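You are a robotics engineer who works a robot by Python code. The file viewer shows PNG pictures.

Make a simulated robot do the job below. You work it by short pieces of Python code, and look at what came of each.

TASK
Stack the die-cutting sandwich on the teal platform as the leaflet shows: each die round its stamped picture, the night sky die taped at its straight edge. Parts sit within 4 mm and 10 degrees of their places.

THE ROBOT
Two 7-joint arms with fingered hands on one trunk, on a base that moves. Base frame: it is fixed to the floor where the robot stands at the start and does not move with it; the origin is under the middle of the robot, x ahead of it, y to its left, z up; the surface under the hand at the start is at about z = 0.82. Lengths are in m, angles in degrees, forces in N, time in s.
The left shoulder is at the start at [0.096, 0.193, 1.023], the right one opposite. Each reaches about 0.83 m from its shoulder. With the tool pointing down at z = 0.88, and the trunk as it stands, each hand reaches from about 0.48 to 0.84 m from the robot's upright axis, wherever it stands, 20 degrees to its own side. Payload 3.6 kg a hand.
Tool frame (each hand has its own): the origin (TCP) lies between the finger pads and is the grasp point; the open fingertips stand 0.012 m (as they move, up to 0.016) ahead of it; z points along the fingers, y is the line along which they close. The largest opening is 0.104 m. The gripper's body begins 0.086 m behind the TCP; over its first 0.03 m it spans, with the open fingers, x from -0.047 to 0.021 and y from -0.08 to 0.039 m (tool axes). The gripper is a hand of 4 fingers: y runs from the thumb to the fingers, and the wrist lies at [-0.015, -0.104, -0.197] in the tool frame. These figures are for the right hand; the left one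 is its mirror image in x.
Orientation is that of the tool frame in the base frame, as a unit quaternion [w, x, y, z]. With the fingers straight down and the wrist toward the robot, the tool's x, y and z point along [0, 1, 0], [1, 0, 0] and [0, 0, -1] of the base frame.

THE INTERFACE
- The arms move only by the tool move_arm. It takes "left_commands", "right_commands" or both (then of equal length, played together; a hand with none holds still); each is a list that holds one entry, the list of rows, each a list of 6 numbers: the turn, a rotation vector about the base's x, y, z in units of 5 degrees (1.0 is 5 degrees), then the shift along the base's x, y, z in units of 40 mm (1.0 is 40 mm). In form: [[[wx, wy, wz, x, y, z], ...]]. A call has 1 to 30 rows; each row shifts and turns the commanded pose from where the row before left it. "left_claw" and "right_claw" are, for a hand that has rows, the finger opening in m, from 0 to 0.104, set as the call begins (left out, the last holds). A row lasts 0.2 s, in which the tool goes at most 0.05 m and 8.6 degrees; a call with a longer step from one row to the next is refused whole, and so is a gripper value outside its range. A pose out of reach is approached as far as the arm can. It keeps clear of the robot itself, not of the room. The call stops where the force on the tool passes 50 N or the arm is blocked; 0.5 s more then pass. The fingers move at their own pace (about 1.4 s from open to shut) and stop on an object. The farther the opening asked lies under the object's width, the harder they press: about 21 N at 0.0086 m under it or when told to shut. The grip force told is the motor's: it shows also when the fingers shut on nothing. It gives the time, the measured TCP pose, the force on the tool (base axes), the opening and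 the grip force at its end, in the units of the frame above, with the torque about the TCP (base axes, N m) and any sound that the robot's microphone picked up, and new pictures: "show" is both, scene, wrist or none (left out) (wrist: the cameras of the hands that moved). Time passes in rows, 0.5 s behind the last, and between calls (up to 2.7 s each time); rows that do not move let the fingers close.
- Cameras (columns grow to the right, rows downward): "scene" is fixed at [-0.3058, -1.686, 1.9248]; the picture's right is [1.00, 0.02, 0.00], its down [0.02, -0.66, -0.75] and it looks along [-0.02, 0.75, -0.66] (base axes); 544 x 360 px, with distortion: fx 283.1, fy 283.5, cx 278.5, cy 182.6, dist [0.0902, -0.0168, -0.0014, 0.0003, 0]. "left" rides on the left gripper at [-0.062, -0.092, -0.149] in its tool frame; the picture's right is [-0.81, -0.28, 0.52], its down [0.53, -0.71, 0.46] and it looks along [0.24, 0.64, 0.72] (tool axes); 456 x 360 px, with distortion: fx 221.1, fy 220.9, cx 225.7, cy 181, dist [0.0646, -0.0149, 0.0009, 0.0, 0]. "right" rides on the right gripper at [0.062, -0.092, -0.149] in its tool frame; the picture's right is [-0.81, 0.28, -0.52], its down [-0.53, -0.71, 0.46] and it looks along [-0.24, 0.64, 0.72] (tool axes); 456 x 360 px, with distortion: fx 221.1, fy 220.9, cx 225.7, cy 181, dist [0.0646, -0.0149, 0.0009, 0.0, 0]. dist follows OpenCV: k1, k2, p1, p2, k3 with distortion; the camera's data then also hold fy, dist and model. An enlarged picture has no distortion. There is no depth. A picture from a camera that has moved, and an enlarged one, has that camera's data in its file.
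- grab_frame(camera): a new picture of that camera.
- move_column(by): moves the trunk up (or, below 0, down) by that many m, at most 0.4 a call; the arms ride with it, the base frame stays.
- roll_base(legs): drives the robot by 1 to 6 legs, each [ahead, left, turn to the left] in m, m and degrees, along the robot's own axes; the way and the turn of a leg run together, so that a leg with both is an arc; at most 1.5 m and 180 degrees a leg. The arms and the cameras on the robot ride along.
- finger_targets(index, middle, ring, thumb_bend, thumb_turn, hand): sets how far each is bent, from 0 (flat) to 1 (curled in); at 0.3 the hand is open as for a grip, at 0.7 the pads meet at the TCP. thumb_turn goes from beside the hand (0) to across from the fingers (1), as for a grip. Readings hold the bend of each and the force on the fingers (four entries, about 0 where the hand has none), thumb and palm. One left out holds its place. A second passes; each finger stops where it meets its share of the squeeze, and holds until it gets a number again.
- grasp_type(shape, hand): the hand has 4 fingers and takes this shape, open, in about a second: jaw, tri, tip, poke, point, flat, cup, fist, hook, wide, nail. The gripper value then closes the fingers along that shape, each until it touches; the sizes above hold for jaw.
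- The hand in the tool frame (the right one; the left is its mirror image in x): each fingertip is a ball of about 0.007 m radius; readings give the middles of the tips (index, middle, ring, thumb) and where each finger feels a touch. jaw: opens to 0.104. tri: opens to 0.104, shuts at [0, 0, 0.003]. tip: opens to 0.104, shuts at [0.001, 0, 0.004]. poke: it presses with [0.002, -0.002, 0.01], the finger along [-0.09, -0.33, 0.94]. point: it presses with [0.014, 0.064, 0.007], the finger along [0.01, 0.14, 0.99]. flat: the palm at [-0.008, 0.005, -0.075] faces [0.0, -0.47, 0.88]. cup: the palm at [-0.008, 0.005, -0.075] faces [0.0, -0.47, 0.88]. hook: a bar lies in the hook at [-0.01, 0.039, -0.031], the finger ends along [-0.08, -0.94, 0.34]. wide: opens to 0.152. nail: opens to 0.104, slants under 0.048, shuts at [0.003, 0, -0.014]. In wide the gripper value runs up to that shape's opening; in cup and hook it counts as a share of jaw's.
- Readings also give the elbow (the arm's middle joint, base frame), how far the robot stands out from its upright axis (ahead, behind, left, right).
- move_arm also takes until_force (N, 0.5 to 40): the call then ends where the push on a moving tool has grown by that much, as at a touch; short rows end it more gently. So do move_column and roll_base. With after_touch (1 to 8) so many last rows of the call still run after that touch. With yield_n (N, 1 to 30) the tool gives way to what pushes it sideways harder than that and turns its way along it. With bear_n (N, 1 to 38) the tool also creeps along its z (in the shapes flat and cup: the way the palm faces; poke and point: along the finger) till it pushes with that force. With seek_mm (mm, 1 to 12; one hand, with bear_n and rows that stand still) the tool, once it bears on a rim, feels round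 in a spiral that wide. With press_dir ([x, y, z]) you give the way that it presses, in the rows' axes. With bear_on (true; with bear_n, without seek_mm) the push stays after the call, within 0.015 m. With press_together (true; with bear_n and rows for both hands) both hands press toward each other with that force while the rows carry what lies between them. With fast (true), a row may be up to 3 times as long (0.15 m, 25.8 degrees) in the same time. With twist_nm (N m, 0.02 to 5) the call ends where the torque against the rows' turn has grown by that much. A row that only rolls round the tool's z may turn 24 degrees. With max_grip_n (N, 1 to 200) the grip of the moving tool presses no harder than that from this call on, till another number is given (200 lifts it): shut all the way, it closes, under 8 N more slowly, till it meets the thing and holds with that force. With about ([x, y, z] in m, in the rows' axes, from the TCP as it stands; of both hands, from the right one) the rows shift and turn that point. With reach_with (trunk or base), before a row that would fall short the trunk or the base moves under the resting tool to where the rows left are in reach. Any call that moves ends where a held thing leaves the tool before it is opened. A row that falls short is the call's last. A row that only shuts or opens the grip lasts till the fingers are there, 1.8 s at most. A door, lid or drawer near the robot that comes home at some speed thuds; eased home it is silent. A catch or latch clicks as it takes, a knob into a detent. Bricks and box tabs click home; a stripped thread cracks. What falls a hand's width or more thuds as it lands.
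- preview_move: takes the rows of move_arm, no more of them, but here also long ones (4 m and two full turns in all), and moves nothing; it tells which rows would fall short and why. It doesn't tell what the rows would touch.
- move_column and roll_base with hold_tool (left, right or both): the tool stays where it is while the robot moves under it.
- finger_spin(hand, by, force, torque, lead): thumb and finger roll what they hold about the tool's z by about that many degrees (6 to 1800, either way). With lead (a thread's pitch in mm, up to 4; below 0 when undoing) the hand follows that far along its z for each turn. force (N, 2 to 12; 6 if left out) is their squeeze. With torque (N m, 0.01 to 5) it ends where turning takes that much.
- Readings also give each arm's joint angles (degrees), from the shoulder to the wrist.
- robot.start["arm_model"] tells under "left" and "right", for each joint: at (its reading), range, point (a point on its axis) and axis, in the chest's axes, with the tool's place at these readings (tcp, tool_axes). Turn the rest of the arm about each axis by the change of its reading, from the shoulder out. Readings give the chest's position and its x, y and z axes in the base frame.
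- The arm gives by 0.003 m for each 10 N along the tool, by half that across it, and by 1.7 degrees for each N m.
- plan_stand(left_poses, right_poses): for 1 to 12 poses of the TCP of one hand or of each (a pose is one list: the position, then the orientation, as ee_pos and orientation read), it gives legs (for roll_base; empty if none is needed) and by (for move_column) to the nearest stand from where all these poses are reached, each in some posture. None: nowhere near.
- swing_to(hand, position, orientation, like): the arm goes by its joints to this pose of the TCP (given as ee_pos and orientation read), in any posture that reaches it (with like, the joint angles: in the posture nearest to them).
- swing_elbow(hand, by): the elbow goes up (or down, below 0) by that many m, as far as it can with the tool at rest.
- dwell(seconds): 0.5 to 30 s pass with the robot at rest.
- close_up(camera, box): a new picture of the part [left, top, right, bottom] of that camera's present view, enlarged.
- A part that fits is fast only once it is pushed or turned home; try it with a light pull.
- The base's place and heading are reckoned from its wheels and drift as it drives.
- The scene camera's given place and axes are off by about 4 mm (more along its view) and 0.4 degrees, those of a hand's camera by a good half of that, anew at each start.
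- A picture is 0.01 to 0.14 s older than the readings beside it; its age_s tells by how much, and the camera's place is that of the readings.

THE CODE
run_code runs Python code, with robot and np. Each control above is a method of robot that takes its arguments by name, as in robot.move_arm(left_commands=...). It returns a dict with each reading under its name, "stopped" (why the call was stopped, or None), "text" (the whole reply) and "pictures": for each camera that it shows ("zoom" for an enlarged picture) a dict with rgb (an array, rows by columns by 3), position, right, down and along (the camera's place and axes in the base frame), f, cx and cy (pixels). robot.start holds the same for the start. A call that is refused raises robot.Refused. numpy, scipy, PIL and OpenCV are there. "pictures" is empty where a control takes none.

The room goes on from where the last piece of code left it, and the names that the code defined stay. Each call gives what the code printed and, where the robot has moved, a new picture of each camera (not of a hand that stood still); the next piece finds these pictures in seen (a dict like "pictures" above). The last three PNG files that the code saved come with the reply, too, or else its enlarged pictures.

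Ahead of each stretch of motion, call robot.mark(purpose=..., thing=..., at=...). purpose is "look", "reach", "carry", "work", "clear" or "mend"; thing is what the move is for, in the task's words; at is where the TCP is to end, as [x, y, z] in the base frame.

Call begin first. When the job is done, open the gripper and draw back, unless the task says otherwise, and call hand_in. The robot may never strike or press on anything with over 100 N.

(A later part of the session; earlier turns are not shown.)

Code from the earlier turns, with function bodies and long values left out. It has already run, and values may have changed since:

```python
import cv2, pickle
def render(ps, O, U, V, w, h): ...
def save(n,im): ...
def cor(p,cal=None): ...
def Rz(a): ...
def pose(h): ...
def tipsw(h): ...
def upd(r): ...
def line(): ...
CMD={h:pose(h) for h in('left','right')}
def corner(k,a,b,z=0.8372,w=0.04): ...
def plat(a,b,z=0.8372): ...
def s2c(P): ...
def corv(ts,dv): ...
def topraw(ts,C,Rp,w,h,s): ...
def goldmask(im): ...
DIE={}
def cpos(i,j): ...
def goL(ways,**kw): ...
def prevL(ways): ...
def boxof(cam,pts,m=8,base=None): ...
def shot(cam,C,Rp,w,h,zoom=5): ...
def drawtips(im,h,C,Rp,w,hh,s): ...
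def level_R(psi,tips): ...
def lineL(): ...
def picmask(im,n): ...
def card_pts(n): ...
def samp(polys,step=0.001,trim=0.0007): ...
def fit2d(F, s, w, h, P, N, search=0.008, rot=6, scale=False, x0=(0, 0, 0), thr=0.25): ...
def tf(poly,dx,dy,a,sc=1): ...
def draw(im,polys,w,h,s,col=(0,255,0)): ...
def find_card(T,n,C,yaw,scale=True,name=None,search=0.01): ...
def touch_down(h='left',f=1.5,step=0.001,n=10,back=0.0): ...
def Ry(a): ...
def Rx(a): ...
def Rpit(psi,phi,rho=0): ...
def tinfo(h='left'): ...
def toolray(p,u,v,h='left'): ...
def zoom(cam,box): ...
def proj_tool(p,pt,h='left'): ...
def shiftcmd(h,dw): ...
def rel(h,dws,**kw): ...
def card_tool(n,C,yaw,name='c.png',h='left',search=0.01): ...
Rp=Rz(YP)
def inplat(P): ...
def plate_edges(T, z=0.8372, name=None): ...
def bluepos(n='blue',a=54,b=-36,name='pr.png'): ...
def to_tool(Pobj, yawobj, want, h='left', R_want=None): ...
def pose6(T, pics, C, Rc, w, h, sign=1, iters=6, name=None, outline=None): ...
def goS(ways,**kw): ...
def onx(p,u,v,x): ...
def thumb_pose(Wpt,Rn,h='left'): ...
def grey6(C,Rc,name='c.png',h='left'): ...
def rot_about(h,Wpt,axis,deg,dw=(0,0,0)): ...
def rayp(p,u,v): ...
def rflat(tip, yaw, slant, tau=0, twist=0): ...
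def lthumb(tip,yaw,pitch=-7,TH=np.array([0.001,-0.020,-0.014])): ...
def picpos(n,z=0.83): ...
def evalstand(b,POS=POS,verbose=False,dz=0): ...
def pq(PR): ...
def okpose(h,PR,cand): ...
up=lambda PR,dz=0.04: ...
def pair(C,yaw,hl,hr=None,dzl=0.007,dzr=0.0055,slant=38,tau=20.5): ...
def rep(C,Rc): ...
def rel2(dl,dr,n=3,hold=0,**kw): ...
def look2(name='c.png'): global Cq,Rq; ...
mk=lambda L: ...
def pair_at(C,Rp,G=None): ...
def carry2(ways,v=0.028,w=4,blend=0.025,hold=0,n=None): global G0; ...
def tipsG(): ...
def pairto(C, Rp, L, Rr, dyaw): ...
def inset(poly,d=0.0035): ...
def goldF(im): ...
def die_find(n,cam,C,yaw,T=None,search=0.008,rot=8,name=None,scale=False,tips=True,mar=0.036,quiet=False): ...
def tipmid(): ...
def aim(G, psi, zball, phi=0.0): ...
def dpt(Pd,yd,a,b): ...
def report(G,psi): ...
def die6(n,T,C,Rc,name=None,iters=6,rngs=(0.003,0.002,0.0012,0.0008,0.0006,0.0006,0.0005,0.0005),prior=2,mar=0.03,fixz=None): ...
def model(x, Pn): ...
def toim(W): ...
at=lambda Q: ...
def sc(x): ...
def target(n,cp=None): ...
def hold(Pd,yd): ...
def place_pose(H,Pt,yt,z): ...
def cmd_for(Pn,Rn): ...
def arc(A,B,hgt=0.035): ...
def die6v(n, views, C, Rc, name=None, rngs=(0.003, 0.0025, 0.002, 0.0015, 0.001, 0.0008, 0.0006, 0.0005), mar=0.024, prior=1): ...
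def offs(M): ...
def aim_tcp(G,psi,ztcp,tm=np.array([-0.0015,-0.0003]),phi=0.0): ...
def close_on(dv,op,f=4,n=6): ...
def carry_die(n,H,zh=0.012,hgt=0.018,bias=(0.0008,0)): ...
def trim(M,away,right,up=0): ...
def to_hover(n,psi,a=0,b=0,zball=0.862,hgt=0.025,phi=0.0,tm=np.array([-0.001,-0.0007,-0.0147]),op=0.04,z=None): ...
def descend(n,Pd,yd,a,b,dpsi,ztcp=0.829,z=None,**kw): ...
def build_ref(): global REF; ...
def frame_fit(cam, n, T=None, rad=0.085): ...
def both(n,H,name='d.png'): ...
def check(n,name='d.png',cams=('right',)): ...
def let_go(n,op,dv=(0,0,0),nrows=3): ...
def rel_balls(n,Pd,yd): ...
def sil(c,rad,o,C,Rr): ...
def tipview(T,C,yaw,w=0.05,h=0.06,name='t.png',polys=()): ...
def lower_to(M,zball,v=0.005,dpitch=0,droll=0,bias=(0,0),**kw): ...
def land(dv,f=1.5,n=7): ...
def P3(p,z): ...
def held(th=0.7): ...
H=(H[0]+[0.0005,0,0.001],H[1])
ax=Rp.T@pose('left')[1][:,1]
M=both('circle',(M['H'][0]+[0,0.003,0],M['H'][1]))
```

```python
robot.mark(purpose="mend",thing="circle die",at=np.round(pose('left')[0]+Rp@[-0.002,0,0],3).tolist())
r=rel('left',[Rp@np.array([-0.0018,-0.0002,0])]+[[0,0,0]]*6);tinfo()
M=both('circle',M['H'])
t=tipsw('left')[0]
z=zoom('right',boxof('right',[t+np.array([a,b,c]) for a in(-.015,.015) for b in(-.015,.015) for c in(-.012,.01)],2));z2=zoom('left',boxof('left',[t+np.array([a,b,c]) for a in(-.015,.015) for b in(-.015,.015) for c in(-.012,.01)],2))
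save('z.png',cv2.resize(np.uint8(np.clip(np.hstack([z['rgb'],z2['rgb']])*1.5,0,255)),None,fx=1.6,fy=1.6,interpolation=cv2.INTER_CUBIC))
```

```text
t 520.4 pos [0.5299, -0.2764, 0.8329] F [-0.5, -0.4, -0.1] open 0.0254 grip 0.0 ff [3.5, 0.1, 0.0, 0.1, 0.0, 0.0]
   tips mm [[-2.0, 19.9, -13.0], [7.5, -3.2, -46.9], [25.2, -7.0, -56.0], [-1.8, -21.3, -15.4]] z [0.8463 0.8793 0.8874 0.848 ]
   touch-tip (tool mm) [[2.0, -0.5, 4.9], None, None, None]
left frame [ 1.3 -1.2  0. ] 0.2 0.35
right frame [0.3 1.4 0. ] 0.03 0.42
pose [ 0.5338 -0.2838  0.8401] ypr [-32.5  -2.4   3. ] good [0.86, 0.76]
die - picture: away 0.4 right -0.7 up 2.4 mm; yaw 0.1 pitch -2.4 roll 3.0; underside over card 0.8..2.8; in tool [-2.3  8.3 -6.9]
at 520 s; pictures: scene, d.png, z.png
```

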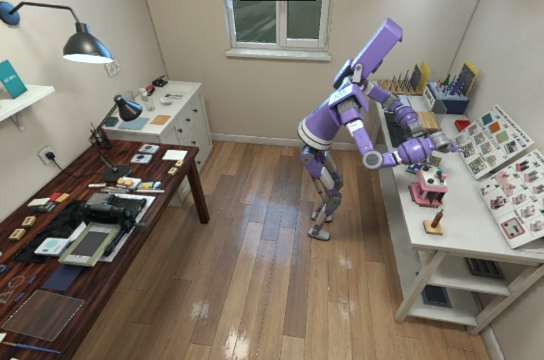

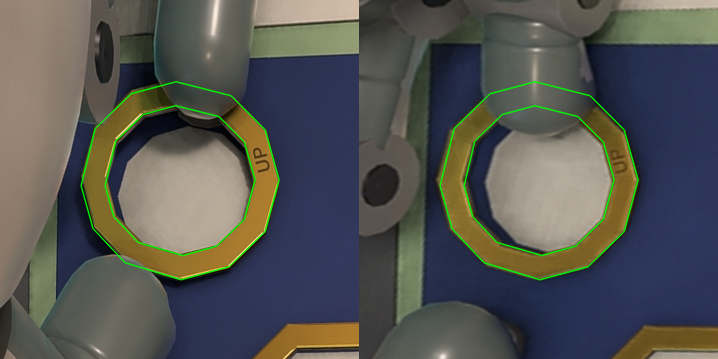

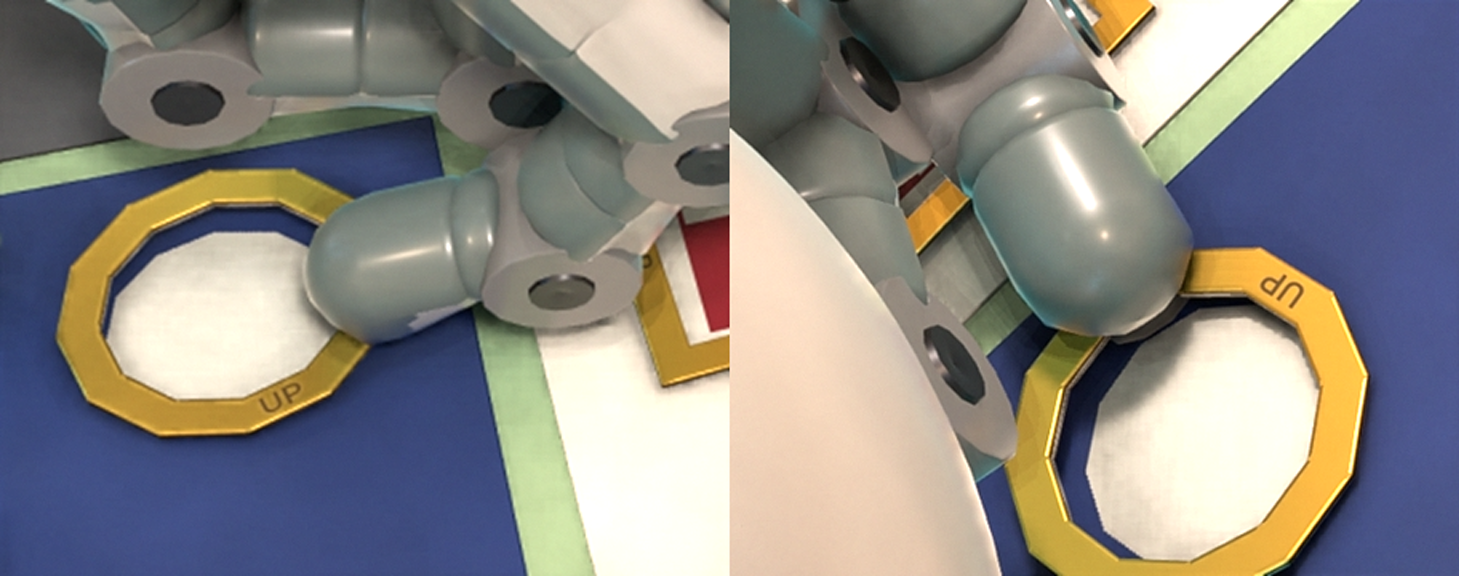

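```python
ya=pose('left')[1][:,1]*[1,1,0];ya/=np.linalg.norm(ya)
r=rel('left',[-ya*0.002+[0,0,0.007],-ya*0.004+[0,0,0.006]])
r=rel('left',[-ya*0.007,[0,0,0],[0,0,0],[0,0,0]],left_claw=0.054);tinfo()
P,R=pose('left');t=tipsw('left')[0];psi=np.degrees(np.arctan2(ya[1],ya[0]))
Rd=Rz(psi)@Ry(-16)@Rz(-psi)@Rz(M['yt'])@Rx(2);C1=t+np.array([0,0,-0.0065])+Rz(psi)@Ry(-16)@[-0.012,0,0]
M=both('circle',((C1-P)@R,R.T@Rd))
```

```text
t 522.6 pos [0.5227, -0.2662, 0.8448] F [0.4, -0.5, 0.7] open 0.0545 grip 0.1 ff [0.2, 0.0, 0.0, 0.0, 0.0, 0.0]
   tips mm [[0.4, 35.5, -8.8], [7.5, -3.2, -46.9], [25.2, -7.0, -56.0], [0.3, -34.5, -10.2]] z [0.8542 0.8912 0.8993 0.8544]
   touch-tip (tool mm) [None, None, None, None]
left frame [ 1.4 -0.8  0. ] 0.12 0.42
right frame [0.2 1.6 0. ] 0.04 0.54
pose [ 0.54   -0.2847  0.8453] ypr [-32.3 -23.   -1.2] good [0.85, 0.65]
die - picture: away 6.0 right -2.9 up 7.6 mm; yaw 0.3 pitch -23.0 roll -1.2; underside over card 1.1..12.7; in tool [ 1.  25.3 -0.1]
at 523 s; pictures: scene, left, d.png
```

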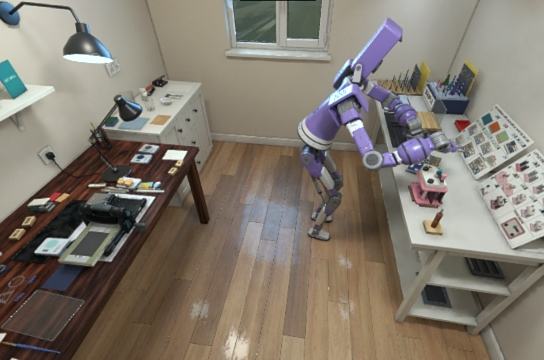

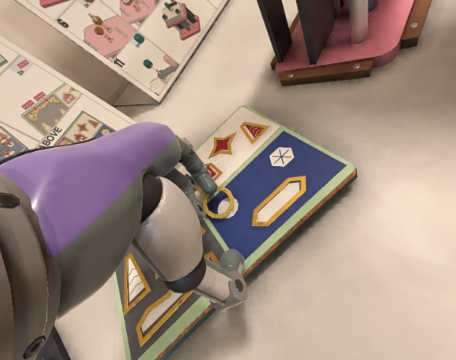

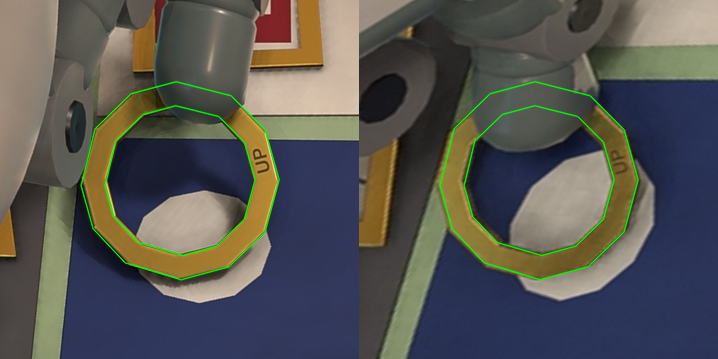

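```python
Ry_=Rz(M['yt'])
r=rel('left',[Ry_@np.array([-0.0047,-0.0028,0.0]),[0,0,-0.002],[0,0,-0.003]]+[[0,0,0]]*3);tinfo()
P,R=pose('left');Rd=Ry_@Ry(-5);C1=M['Pt']+Ry_@[0.001,0,0.002]
M=both('circle',((C1-P)@R,R.T@Rd))
```

```text
t 524.1 pos [0.5165, -0.2662, 0.8412] F [0.3, 0.3, 0.1] open 0.0541 grip 0.0 ff [0.2, 0.0, 0.1, 0.0, 0.0, 0.0]
   tips mm [[-0.1, 33.8, -10.2], [7.5, -3.2, -46.9], [25.2, -7.0, -56.0], [0.3, -34.5, -10.2]] z [0.8519 0.8876 0.8957 0.8509]
   touch-tip (tool mm) [[1.2, 1.8, 5.7], None, None, None]
left frame [ 2.9 -0.4  0. ] 0.26 0.29
right frame [0.2 1.4 0. ] -0.03 0.5
pose [ 0.5345 -0.2845  0.8423] ypr [-33.1 -14.8   1.1] good [0.83, 0.73]
die - picture: away -0.2 right 0.3 up 4.6 mm; yaw -0.5 pitch -14.8 roll 1.1; underside over card 0.2..7.8; in tool [ 1.7 25.6 -0.8]
at 524 s; pictures: scene, left, d.png
```

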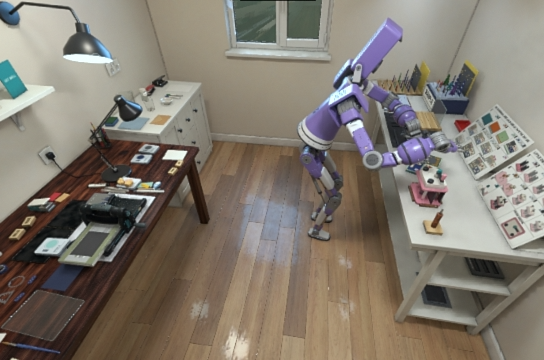

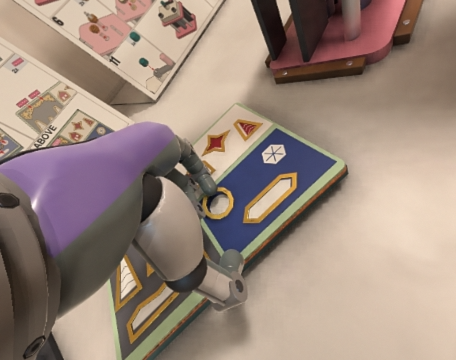

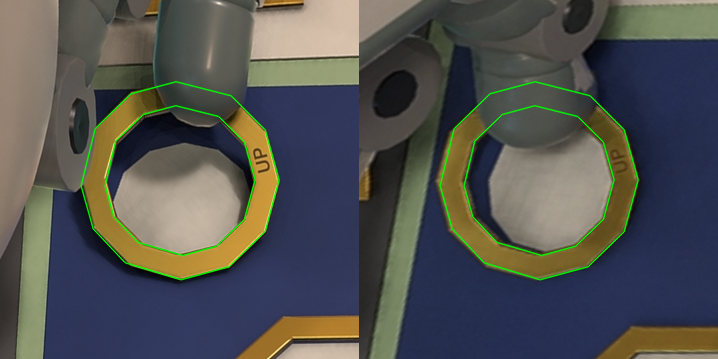

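```python
r=rel('left',[[0,0,-0.0016]]*2+[[0,0,0]]*4);tinfo()
P,R=pose('left');Rd=Ry_@Ry(-5);C1=M['Pt']+Ry_@[-0.0005,0,0.002]
M=both('circle',((C1-P)@R,R.T@Rd))
```

```text
t 525.6 pos [0.5173, -0.2661, 0.8375] F [-0.2, 0.0, 0.4] open 0.0544 grip 0.1 ff [1.3, 0.1, 0.0, 0.0, 0.0, 0.1]
   tips mm [[0.3, 34.2, -9.0], [7.5, -3.2, -46.9], [25.2, -7.0, -56.0], [0.1, -34.4, -10.1]] z [0.847  0.8839 0.892  0.8471]
   touch-tip (tool mm) [[1.1, 1.2, 4.8], None, None, None]
left frame [ 0.7 -0.5  0. ] 0.18 0.32
right frame [0.3 1.4 0. ] -0.02 0.5
pose [ 0.5327 -0.2834  0.8408] ypr [-33.8  -7.3   3.4] good [0.79, 0.74]
die - picture: away -0.1 right 0.2 up 3.1 mm; yaw -1.3 pitch -7.3 roll 3.4; underside over card 0.4..4.5; in tool [ 0.2 23.2 -2.9]
at 526 s; pictures: scene, left, d.png
```

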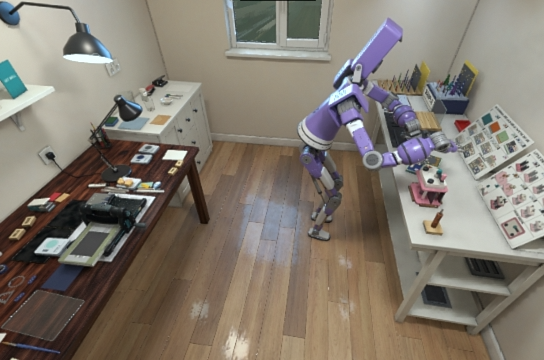

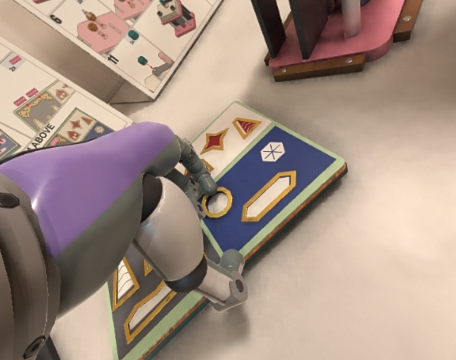

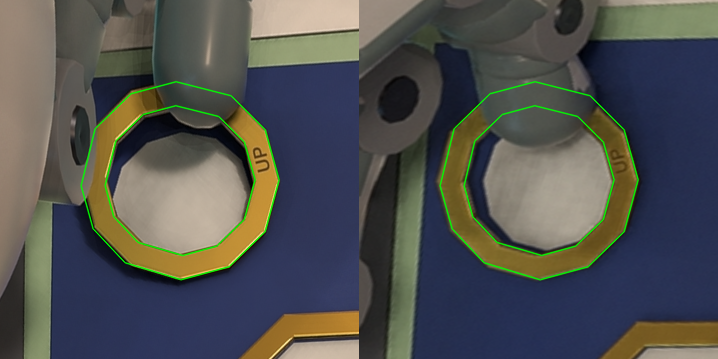

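```python
t=tipsw('left')[0];ims=[]
for cam in('right','left'):
    T=shot(cam,t,Rp,0.05,0.05,zoom=6);o=cor(T[0])['position'];v=(t-o);v/=np.linalg.norm(v);rt=np.cross(v,[0,0,1.]);rt/=np.linalg.norm(rt);dn=np.cross(v,rt);s=0.00006;n=700
    im=render(cor(T),t+[0,0,-0.004]-rt*s*n/2-dn*s*n/2,rt*s,dn*s,n,n);ims.append(np.uint8(np.clip((im/255.)**0.7*1.25,0,1)*255));print(cam,np.round(v@Rp,2))
save('z.png',np.hstack(ims))
```

```text
right [ 0.05  0.58 -0.81]
left [ 0.7   0.09 -0.71]
at 526 s; pictures: z.png
```

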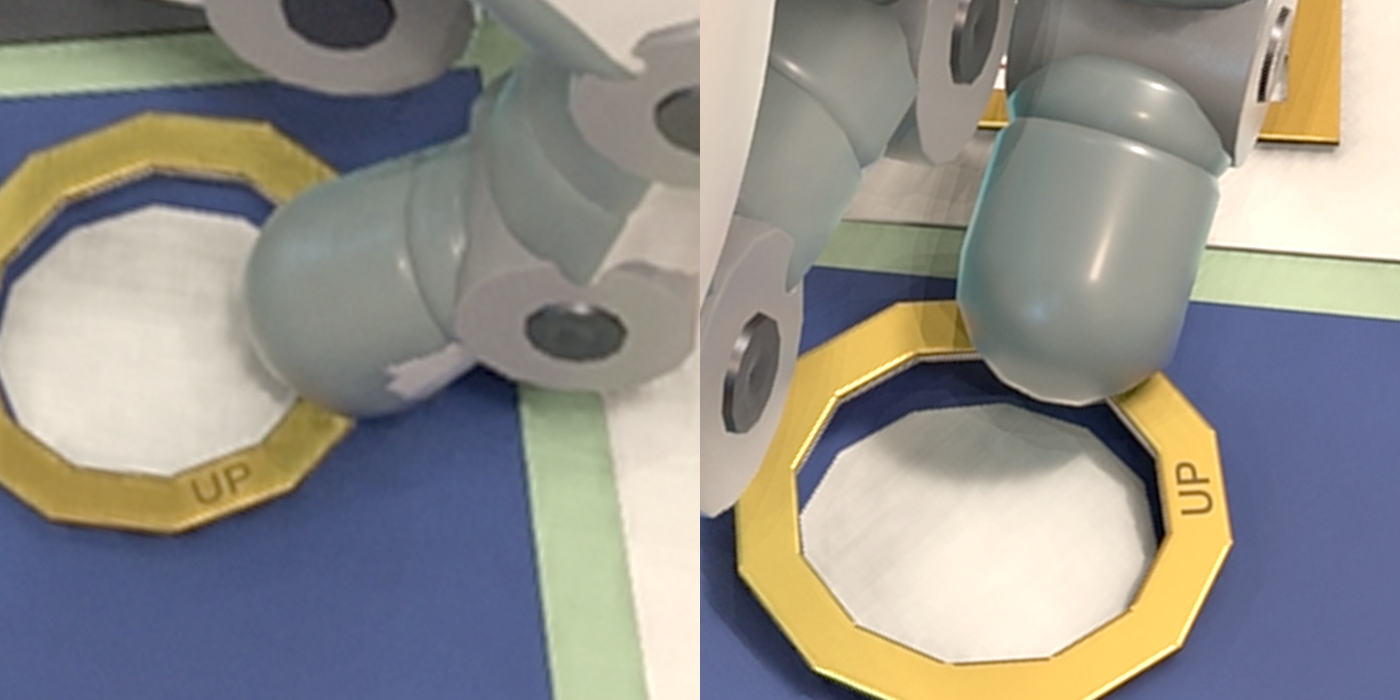

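```python
r=upd(robot.dwell(seconds=2.5));tinfo()
M=both('circle',M['H'])
```

```text
t 528.3 pos [0.5173, -0.266, 0.8375] F [0.4, -0.4, -0.8] open 0.0539 grip 0.2 ff [0.6, 0.0, 0.1, 0.1, 0.0, 0.0]
   tips mm [[0.5, 33.8, -10.3], [7.5, -3.2, -46.9], [25.2, -7.0, -56.0], [0.1, -34.4, -10.1]] z [0.8483 0.8839 0.892  0.847 ]
   touch-tip (tool mm) [[1.5, 1.1, 5.9], None, None, None]
left frame [ 0.7 -0.5  0. ] 0.15 0.31
right frame [0.3 1.4 0. ] -0.01 0.5
pose [ 0.5328 -0.2833  0.8408] ypr [-32.5  -7.4   3.3] good [0.79, 0.74]
die - picture: away -0.2 right 0.1 up 3.1 mm; yaw 0.0 pitch -7.4 roll 3.3; underside over card 0.4..4.6; in tool [ 0.3 23.3 -2.9]
at 528 s; pictures: scene, d.png
```

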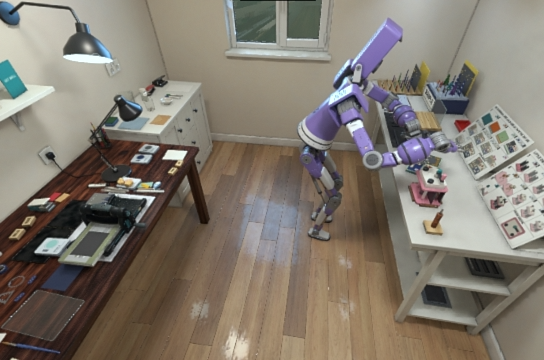

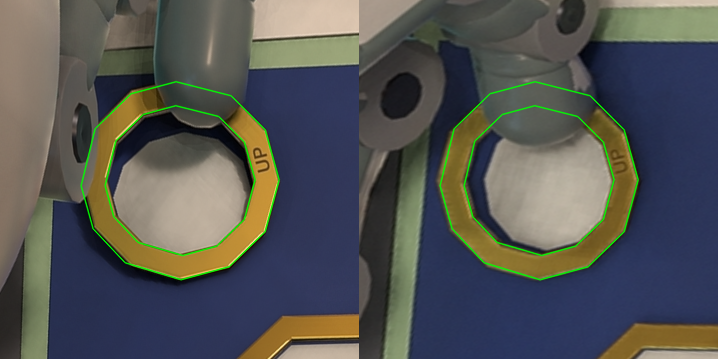

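```python
r=rel('left',[[0,0,0.003],[0,0,0.003]]+[ya*0.0017+[0,0,0.0006]]*3+[[0,0,0]]);tinfo()
P,R=pose('left');Rd=Ry_@Ry(-19);C1=M['Pt']+Ry_@[0.003,-0.001,0.0055]
M=both('circle',((C1-P)@R,R.T@Rd))
```

```text
t 529.5 pos [0.5184, -0.2705, 0.8468] F [0.3, -0.1, -0.2] open 0.0539 grip 0.1 ff [0.2, 0.0, 0.1, 0.0, 0.0, 0.1]
   tips mm [[0.5, 33.8, -10.3], [7.5, -3.2, -46.9], [25.2, -7.0, -56.0], [0.1, -34.4, -10.1]] z [0.8576 0.8932 0.9013 0.8563]
   touch-tip (tool mm) [None, None, None, None]
left frame [-0.  -1.5  0. ] -0.02 0.41
right frame [0.3 1.5 0. ] 0.01 0.52
pose [ 0.5343 -0.2871  0.8455] ypr [-33.1 -21.8  -1.5] good [0.85, 0.63]
die - picture: away 4.0 right 1.5 up 7.8 mm; yaw -0.4 pitch -21.8 roll -1.5; underside over card 1.7..12.7; in tool [ 1.3 22.9  1.6]
at 530 s; pictures: scene, left, d.png
```

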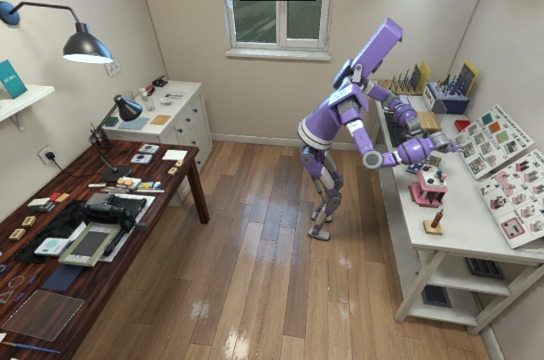

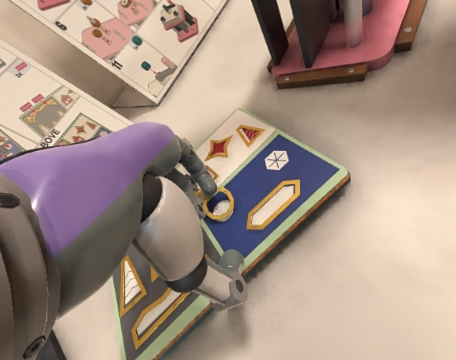

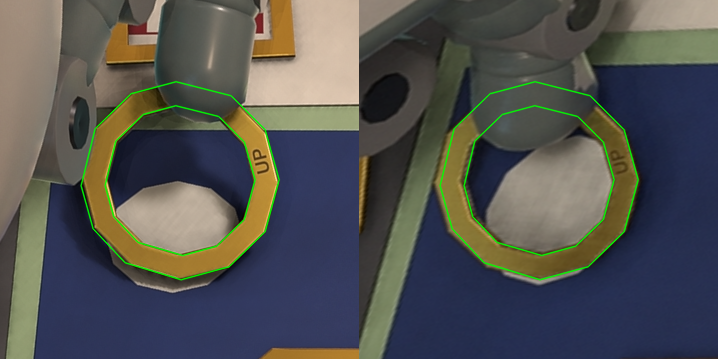

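```python
r=rel('left',[-ya*0.004+[0,0,0.009]])
r=rel('left',[-ya*0.004,[0,0,0],[0,0,0],[0,0,0]],left_claw=0.061);tinfo()
P,R=pose('left');t=tipsw('left')[0]
Rd=Rz(psi)@Ry(-38)@Rz(-psi)@Rz(M['yt'])@Rx(2);C1=t+ya*0.002+np.array([0,0,-0.0045])+Rz(psi)@Ry(-38)@[-0.013,0,0]
M=both('circle',((C1-P)@R,R.T@Rd))
```

```text
t 531.0 pos [0.5125, -0.2647, 0.8564] F [0.7, 0.1, -0.5] open 0.0607 grip 0.1 ff [0.0, 0.1, 0.0, 0.0, 0.1, 0.1]
   tips mm [[-0.3, 36.4, -4.2], [7.5, -3.2, -46.9], [25.2, -7.0, -56.0], [0.3, -38.4, -4.7]] z [0.8612 0.9028 0.9109 0.8604]
   touch-tip (tool mm) [None, None, None, None]
left frame [ 1.3 -1.4  0. ] 0.18 0.39
right frame [0.2 1.5 0. ] -0.02 0.52
pose [ 0.5307 -0.285   0.8382] ypr [-20.8   1.4  -1.2] good [0.96, 0.88]
die - picture: away -1.5 right 1.8 up 0.5 mm; yaw 11.7 pitch 1.4 roll -1.2; underside over card -0.6..0.4; in tool [ 1.5 27.  18.6]
at 531 s; pictures: scene, left, d.png
```

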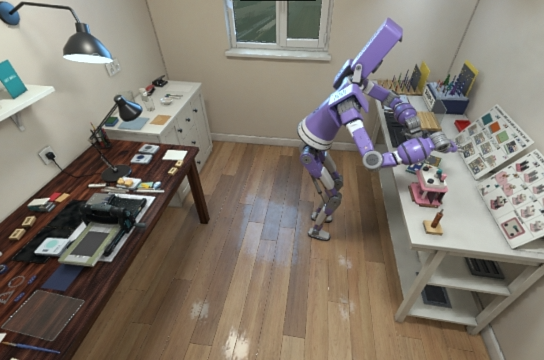

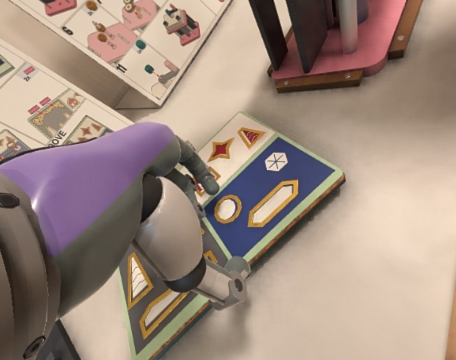

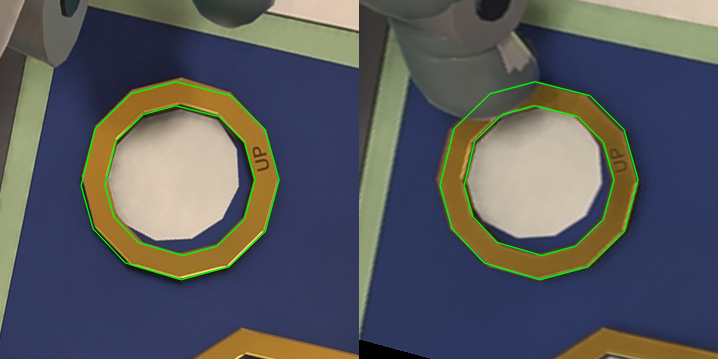

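```python
Cc=M['C'].copy();Cc[2]=0.8384;yc=np.degrees(np.arctan2(M['R'][1,0],M['R'][0,0]));ps=yc-45
robot.mark(purpose="mend",thing="circle die",at=[round(Cc[0],3),round(Cc[1],3),0.832])
G=Cc+Rz(ps)@[-0.0012,0,0]
r=goS([aim_tcp(G,ps-2,0.8365,tm=np.array([-0.002,-0.0004]),phi=-1.8)],v=0.008,w=5,hold=1,left_claw=0.031)
Pd,yd,im,T=die_find('circle','left',Cc,yc,name=None);q=rel_balls('circle',Pd,ps);tinfo()
tipview(T,Pd,ps,0.05,0.07,polys=[tf(DIE['circle']['poly'],0,0,yd-ps,1)]);
```

```text
left rows 6 err mm [-2.9 -1.3 -0.8] deg [-0.08 -0.02  0.28]
circle left found [ 0.529  -0.2853  0.8384] yaw -21.21 scale 1.0000 good 0.62
index at right -1.2 away 20.5 z 0.8513; thumb right -2.9 away -24.4 z 0.8508
t 532.9 pos [0.5325, -0.2834, 0.8364] F [0.1, -0.7, -0.4] open 0.0317 grip 0.1 ff [0.0, 0.1, 0.0, 0.1, 0.0, 0.0]
   tips mm [[-2.0, 21.3, -14.2], [7.4, -4.0, -48.2], [25.2, -7.0, -56.0], [-1.7, -23.6, -15.2]] z [0.8513 0.8845 0.8922 0.8508]
   touch-tip (tool mm) [None, None, None, None]
at 533 s; pictures: scene, left, t.png
```

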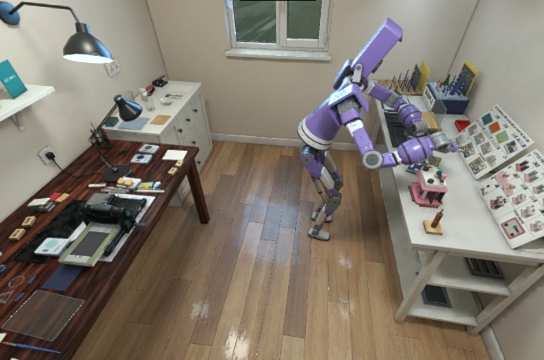

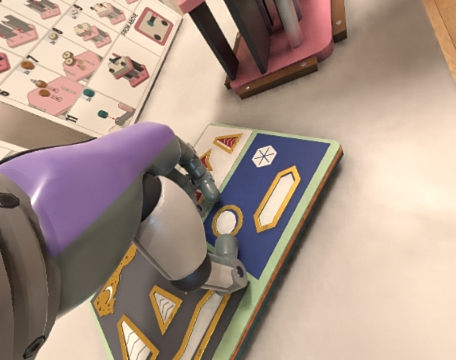

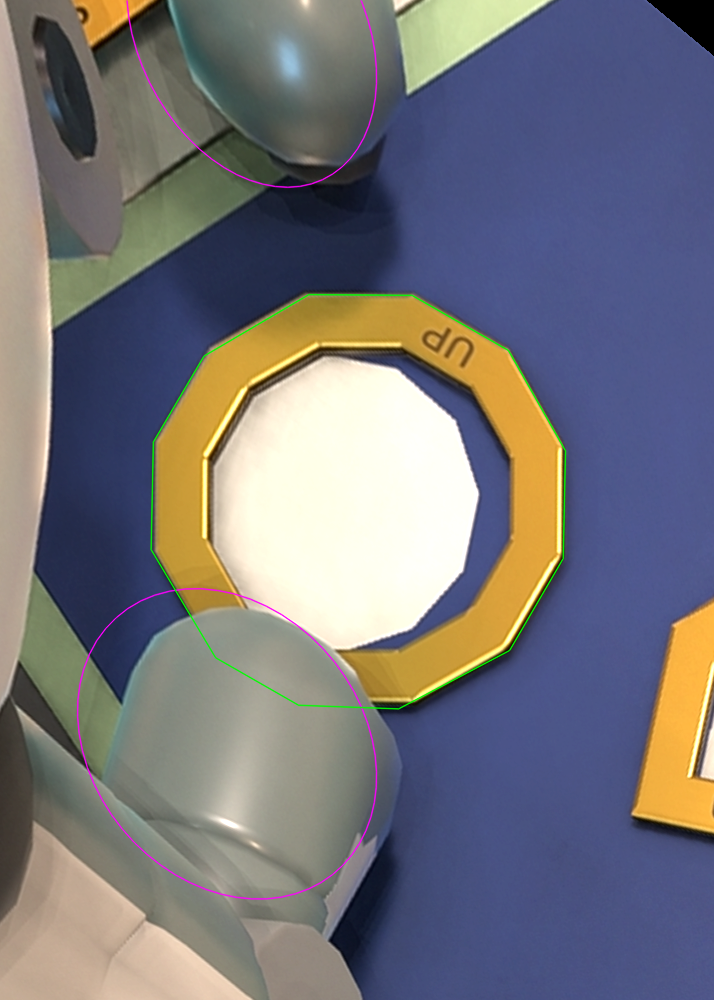

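```python
land(Rz(ps)@np.array([0.0007,0.0004,-0.0015]),f=1.5,n=7)
Pd,yd,im,T=die_find('circle','left',Pd,yd,name=None);q=rel_balls('circle',Pd,ps)
tipview(T,Pd,ps,0.05,0.07,polys=[tf(DIE['circle']['poly'],0,0,yd-ps,1)]);
```

```text
stopped in row 6 (left hand): the force on the tool changed by as much as was asked; the commanded pose now lies on the row's line, as far along as the tool got
t 534.5 pos [0.5352, -0.2841, 0.8323] F [-0.5, 0.2, -0.2] open 0.0306 grip 0.1 ff [0.0, 0.1, 0.0, 0.0, 0.3, 0.0]
   tips mm [[-2.1, 21.7, -13.7], [7.9, -4.4, -47.4], [25.8, -6.9, -55.7], [-1.7, -23.6, -15.2]] z [0.8467 0.8795 0.8878 0.8467]
   touch-tip (tool mm) [None, None, None, [0.9, -0.7, 8.2]]
circle left found [ 0.5301 -0.2854  0.8384] yaw -20.88 scale 1.0000 good 0.71
index at right -2.4 away 22.1 z 0.8467; thumb right -4.2 away -23.2 z 0.8467
at 535 s; pictures: scene, left, t.png
```

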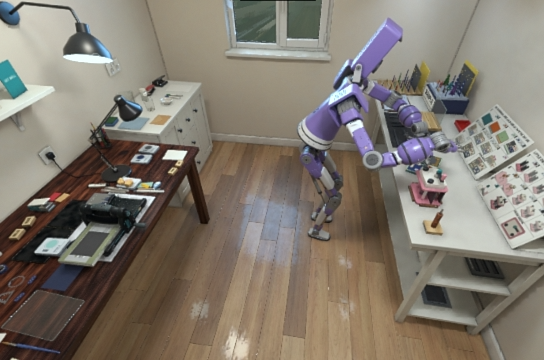

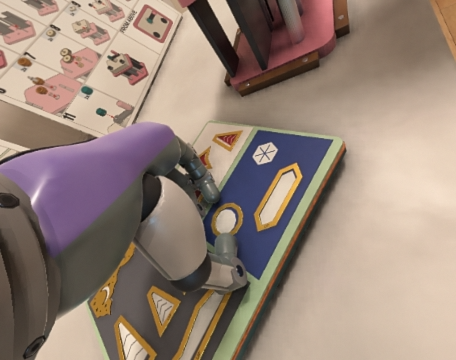

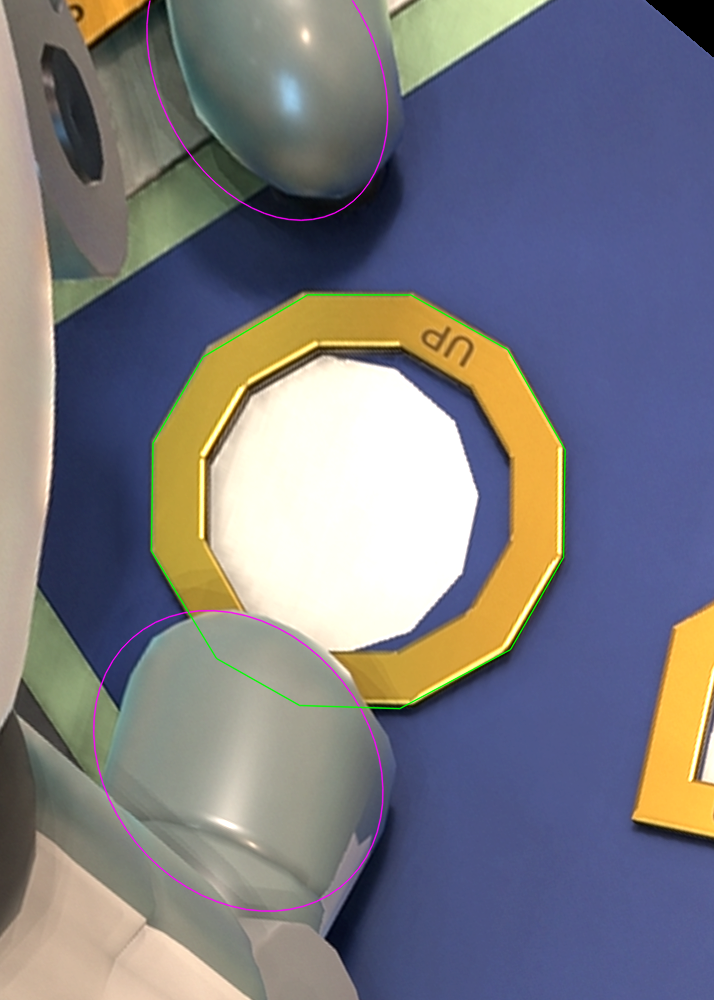

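```python
dv=Rz(ps)@np.array([-0.0005,-0.0016,0])
r=upd(robot.move_arm(left_commands=[[[0,0,0]+list(dv/0.04)]+[[0]*6]*5],left_claw=0.008,max_grip_n=2,bear_n=1.2));print(r['stopped'])
CMD['left']=(pose('left')[0],CMD['left'][1]);tinfo()
P,R=pose('left');M=both('circle',((Pd-P)@R,R.T@Rz(yd)))
```

```text
None
t 535.9 pos [0.5323, -0.2848, 0.8304] F [-0.5, -0.4, 2.6] open 0.0237 grip 2.0 ff [3.0, 0.0, 0.0, 0.1, 1.9, 0.1]
   tips mm [[-2.3, 19.4, -13.5], [7.6, -3.7, -51.3], [25.1, -6.3, -58.2], [-2.4, -20.0, -15.5]] z [0.8446 0.8815 0.8884 0.8452]
   touch-tip (tool mm) [[-3.0, -5.9, 7.2], None, None, [0.6, 5.7, 7.4]]
left frame [ 0.3 -2.5  0. ] 0.02 0.44
right frame [0.  0.9 0. ] 0.21 0.34
pose [ 0.5277 -0.288   0.8383] ypr [-21.5   2.4  -0.9] good [0.76, 0.8]
die - picture: away -1.5 right 4.8 up 0.6 mm; yaw 11.0 pitch 2.4 roll -0.9; underside over card -0.7..0.6; in tool [-5.4  1.5 -7.8]
at 536 s; pictures: scene, left, d.png
```

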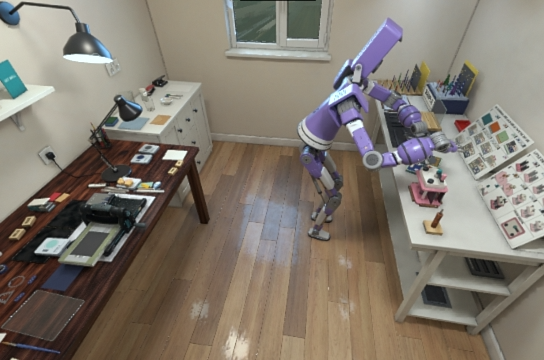

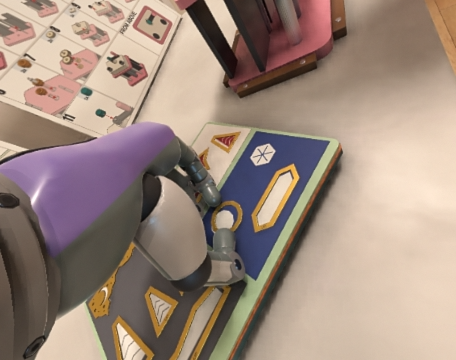

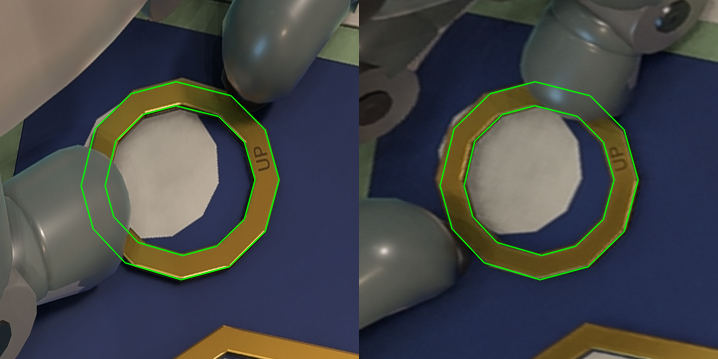

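```python
r=rel('left',[[0,0,0.0018]])
P,R=pose('left');yd=np.degrees(np.arctan2(M['R'][1,0],M['R'][0,0]));dR=Rz(M['yt']-yd);Rn=dR@R
Pn=M['Pt']+Rz(M['yt'])@[0.0005,0,0]-Rn@M['H'][0];Pn[2]=P[2]+0.0003
r=goS([cmd_for(Pn,Rn)],v=0.004,w=4,hold=0);tinfo()
M=both('circle',(M['H'][0]+[0,0,0.001],M['H'][1]))
```

```text
STOPPED stopped in row 1 (left hand): the held thing left the tool; the commanded pose is now the measured one
left rows 5 err mm [0.5 1.9 0.1] deg [ 0.2  -0.16  0.02]
t 538.5 pos [0.5371, -0.283, 0.8326] F [-0.1, -0.2, 0.6] open 0.0092 grip 0.1 ff [0.0, 0.1, 0.0, 0.1, 0.0, 0.0]
   tips mm [[-2.9, 12.3, -14.1], [8.4, -2.7, -46.5], [24.6, -7.1, -55.5], [-1.2, -11.5, -15.6]] z [0.847  0.879  0.888  0.8479]
   touch-tip (tool mm) [None, None, None, None]
left frame [ 0.7 -2.1  0. ] 0.07 0.37
right frame [0.1 1.  0. ] 0.01 0.39
pose [ 0.5278 -0.2886  0.8383] ypr [-51.6   1.1  -1.5] good [0.63, 0.68]
die - picture: away -1.4 right 5.6 up 0.6 mm; yaw -19.0 pitch 1.1 roll -1.5; underside over card -0.5..0.4; in tool [-10.2   3.9  -5.6]
at 538 s; pictures: scene, left, d.png
```

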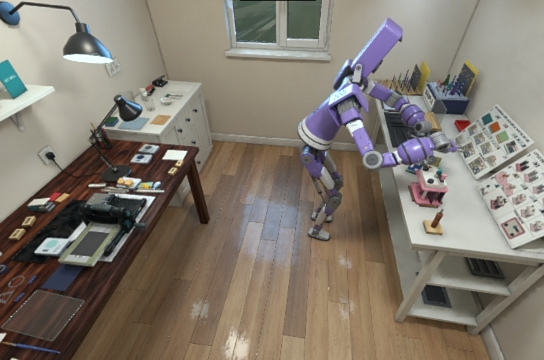

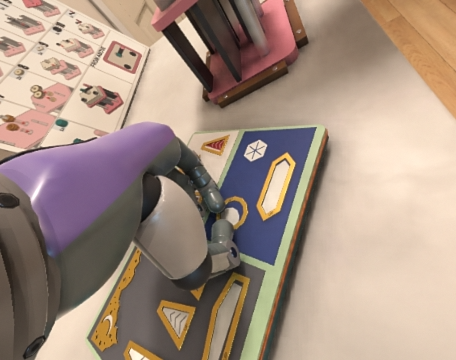

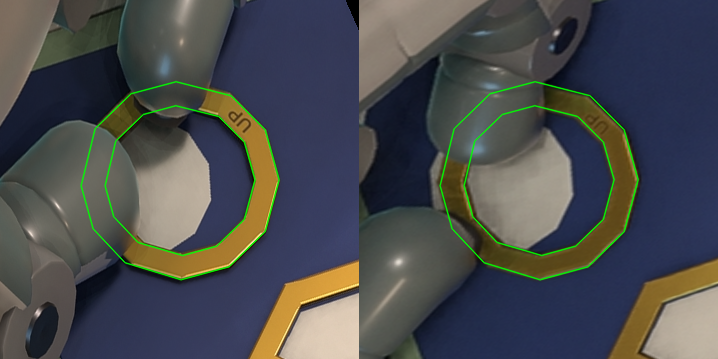

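```python
Cc=M['C'].copy();Cc[2]=0.8384;yc=np.degrees(np.arctan2(M['R'][1,0],M['R'][0,0]))+30;ps=yc-45
r=rel('left',[[0,0,0.0035]]);assert not r['stopped']
G=Cc+Rz(ps)@[-0.0012,0,0]
r=goS([aim_tcp(G,ps-3,0.8348,tm=np.array([-0.003,-0.0004]),phi=0.3)],v=0.006,w=5,hold=1,left_claw=0.030)
Pd,yd,im,T=die_find('circle','left',Cc,yc,name=None);q=rel_balls('circle',Pd,ps);tinfo()
tipview(T,Pd,ps,0.05,0.07,polys=[tf(DIE['circle']['poly'],0,0,yd-ps,1)]);
```

```text
left rows 4 err mm [1.4 0.8 0.4] deg [0.01 0.02 0.38]
circle left found [ 0.5278 -0.289   0.8384] yaw -21.59 scale 1.0000 good 0.67
index at right -0.7 away 24.0 z 0.8483; thumb right -3.1 away -20.4 z 0.8502
t 540.1 pos [0.5323, -0.2893, 0.8347] F [1.0, 0.2, -0.1] open 0.0298 grip 0.1 ff [0.0, 0.0, 0.0, 0.0, 0.0, 0.0]
   tips mm [[-2.3, 22.0, -13.7], [8.4, -2.7, -46.5], [24.6, -7.1, -55.5], [-2.0, -22.4, -15.4]] z [0.8483 0.8812 0.8901 0.8502]
   touch-tip (tool mm) [None, None, None, None]
at 540 s; pictures: scene, left, t.png
```

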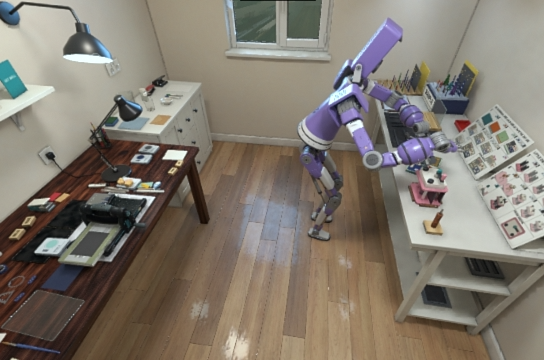

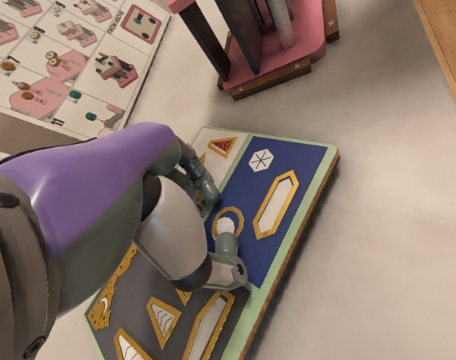

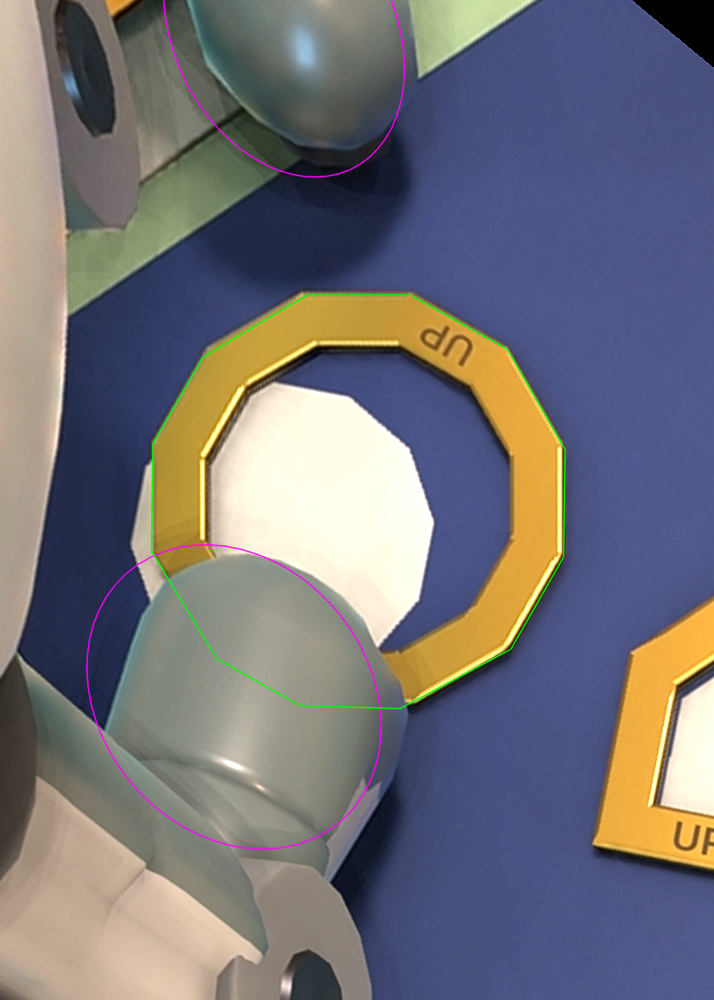

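```python
r=rel('left',[Rz(ps)@np.array([-0.0032,-0.0005,0])])
land([0,0,-0.0008],f=1.5,n=7)
Pd,yd,im,T=die_find('circle','left',Pd,yd,name=None);q=rel_balls('circle',Pd,ps)
tipview(T,Pd,ps,0.05,0.07,polys=[tf(DIE['circle']['poly'],0,0,yd-ps,1)]);
```

```text
stopped in row 7 (left hand): the force on the tool changed by as much as was asked; the commanded pose now lies on the row's line, as far along as the tool got
t 542.6 pos [0.5289, -0.2854, 0.8317] F [-0.6, -0.3, 1.6] open 0.0299 grip 0.0 ff [0.6, 0.0, 0.1, 0.0, 0.0, 0.0]
   tips mm [[-2.3, 22.0, -13.7], [8.4, -2.7, -46.5], [24.6, -7.1, -55.5], [-2.0, -22.4, -15.4]] z [0.8453 0.8782 0.8871 0.8472]
   touch-tip (tool mm) [[-3.7, -3.3, 6.5], None, None, None]
circle left found [ 0.5281 -0.289   0.8384] yaw -21.51 scale 1.0000 good 0.68
index at right 1.2 away 18.9 z 0.8453; thumb right -1.3 away -25.4 z 0.8472
at 543 s; pictures: scene, left, t.png
```

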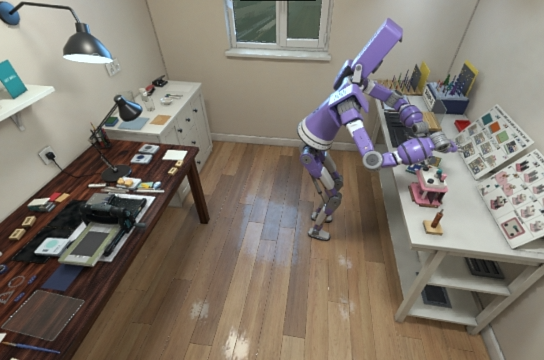

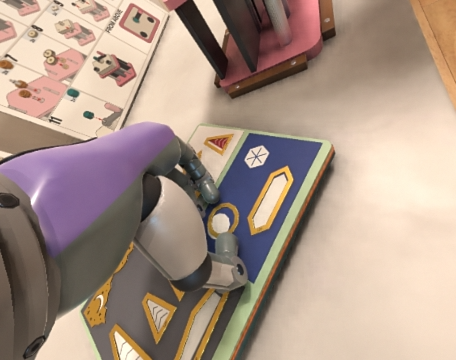

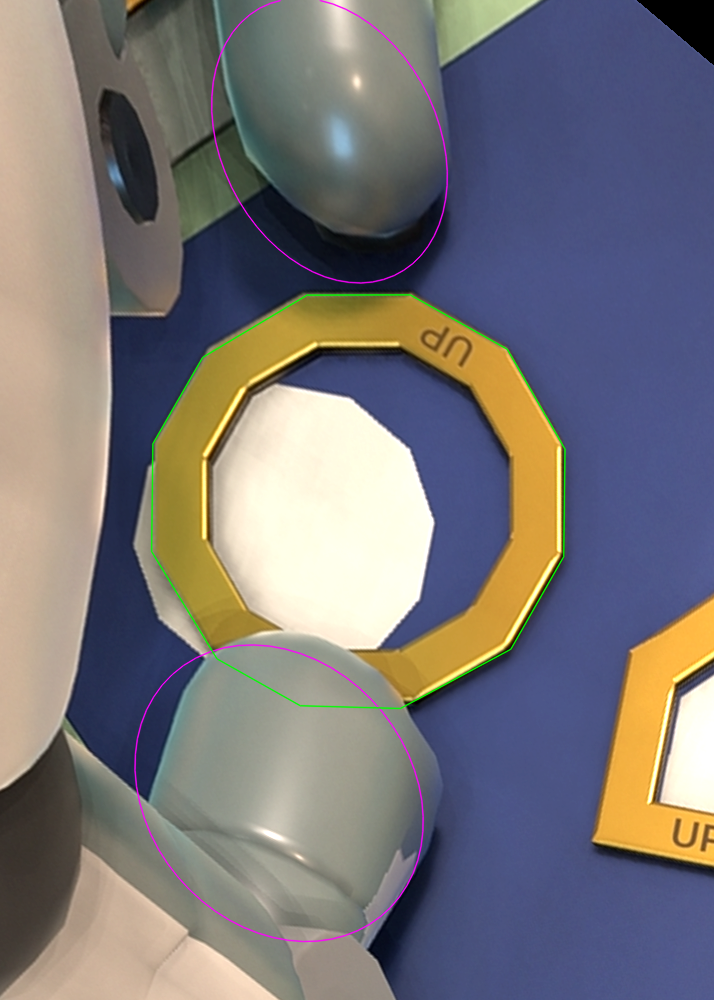

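```python
r=upd(robot.move_arm(left_commands=[[[0]*6]*2],bear_n=2.5));tinfo()
r=upd(robot.move_arm(left_commands=[[[0]*6]*4],left_claw=0.008,max_grip_n=3.5,bear_n=2.5));print(r['stopped'])
CMD['left']=(pose('left')[0],CMD['left'][1]);tinfo()
P,R=pose('left');M=both('circle',((Pd-P)@R,R.T@Rz(yd)))
```

```text
t 543.1 pos [0.5297, -0.2859, 0.8321] F [-0.1, -0.1, 2.0] open 0.0295 grip 0.1 ff [2.2, 0.1, 0.0, 0.0, 0.0, 0.0]
   tips mm [[-2.3, 22.0, -13.7], [8.4, -2.7, -46.5], [24.6, -7.1, -55.5], [-2.0, -22.4, -15.4]] z [0.8458 0.8786 0.8876 0.8475]
   touch-tip (tool mm) [[-4.1, -3.3, 7.5], None, None, None]
None
t 544.6 pos [0.5292, -0.2854, 0.8305] F [0.0, 0.3, 0.6] open 0.0169 grip 3.2 ff [0.8, 0.0, 0.1, 0.0, 0.8, 0.1]
   tips mm [[-3.6, 15.4, -14.9], [9.1, -4.0, -53.8], [25.4, -6.1, -61.6], [-1.9, -15.1, -16.2]] z [0.8454 0.8843 0.892  0.8467]
   touch-tip (tool mm) [[-0.8, 1.8, 7.1], None, None, [-0.3, 0.1, 6.9]]
left frame [-0.8 -1.7  0. ] -0.96 0.25
right frame [-1.4  2.4  0. ] -0.62 0.2
pose [ 0.5216 -0.2876  0.838 ] ypr [10.   1.3 -0.6] good [0.68, 0.77]
die - picture: away -5.6 right 8.6 up 0.3 mm; yaw 43.5 pitch 1.3 roll -0.6; underside over card -0.7..0.1; in tool [-7.9 -0.6 -7.4]
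at 545 s; pictures: scene, left, d.png
```

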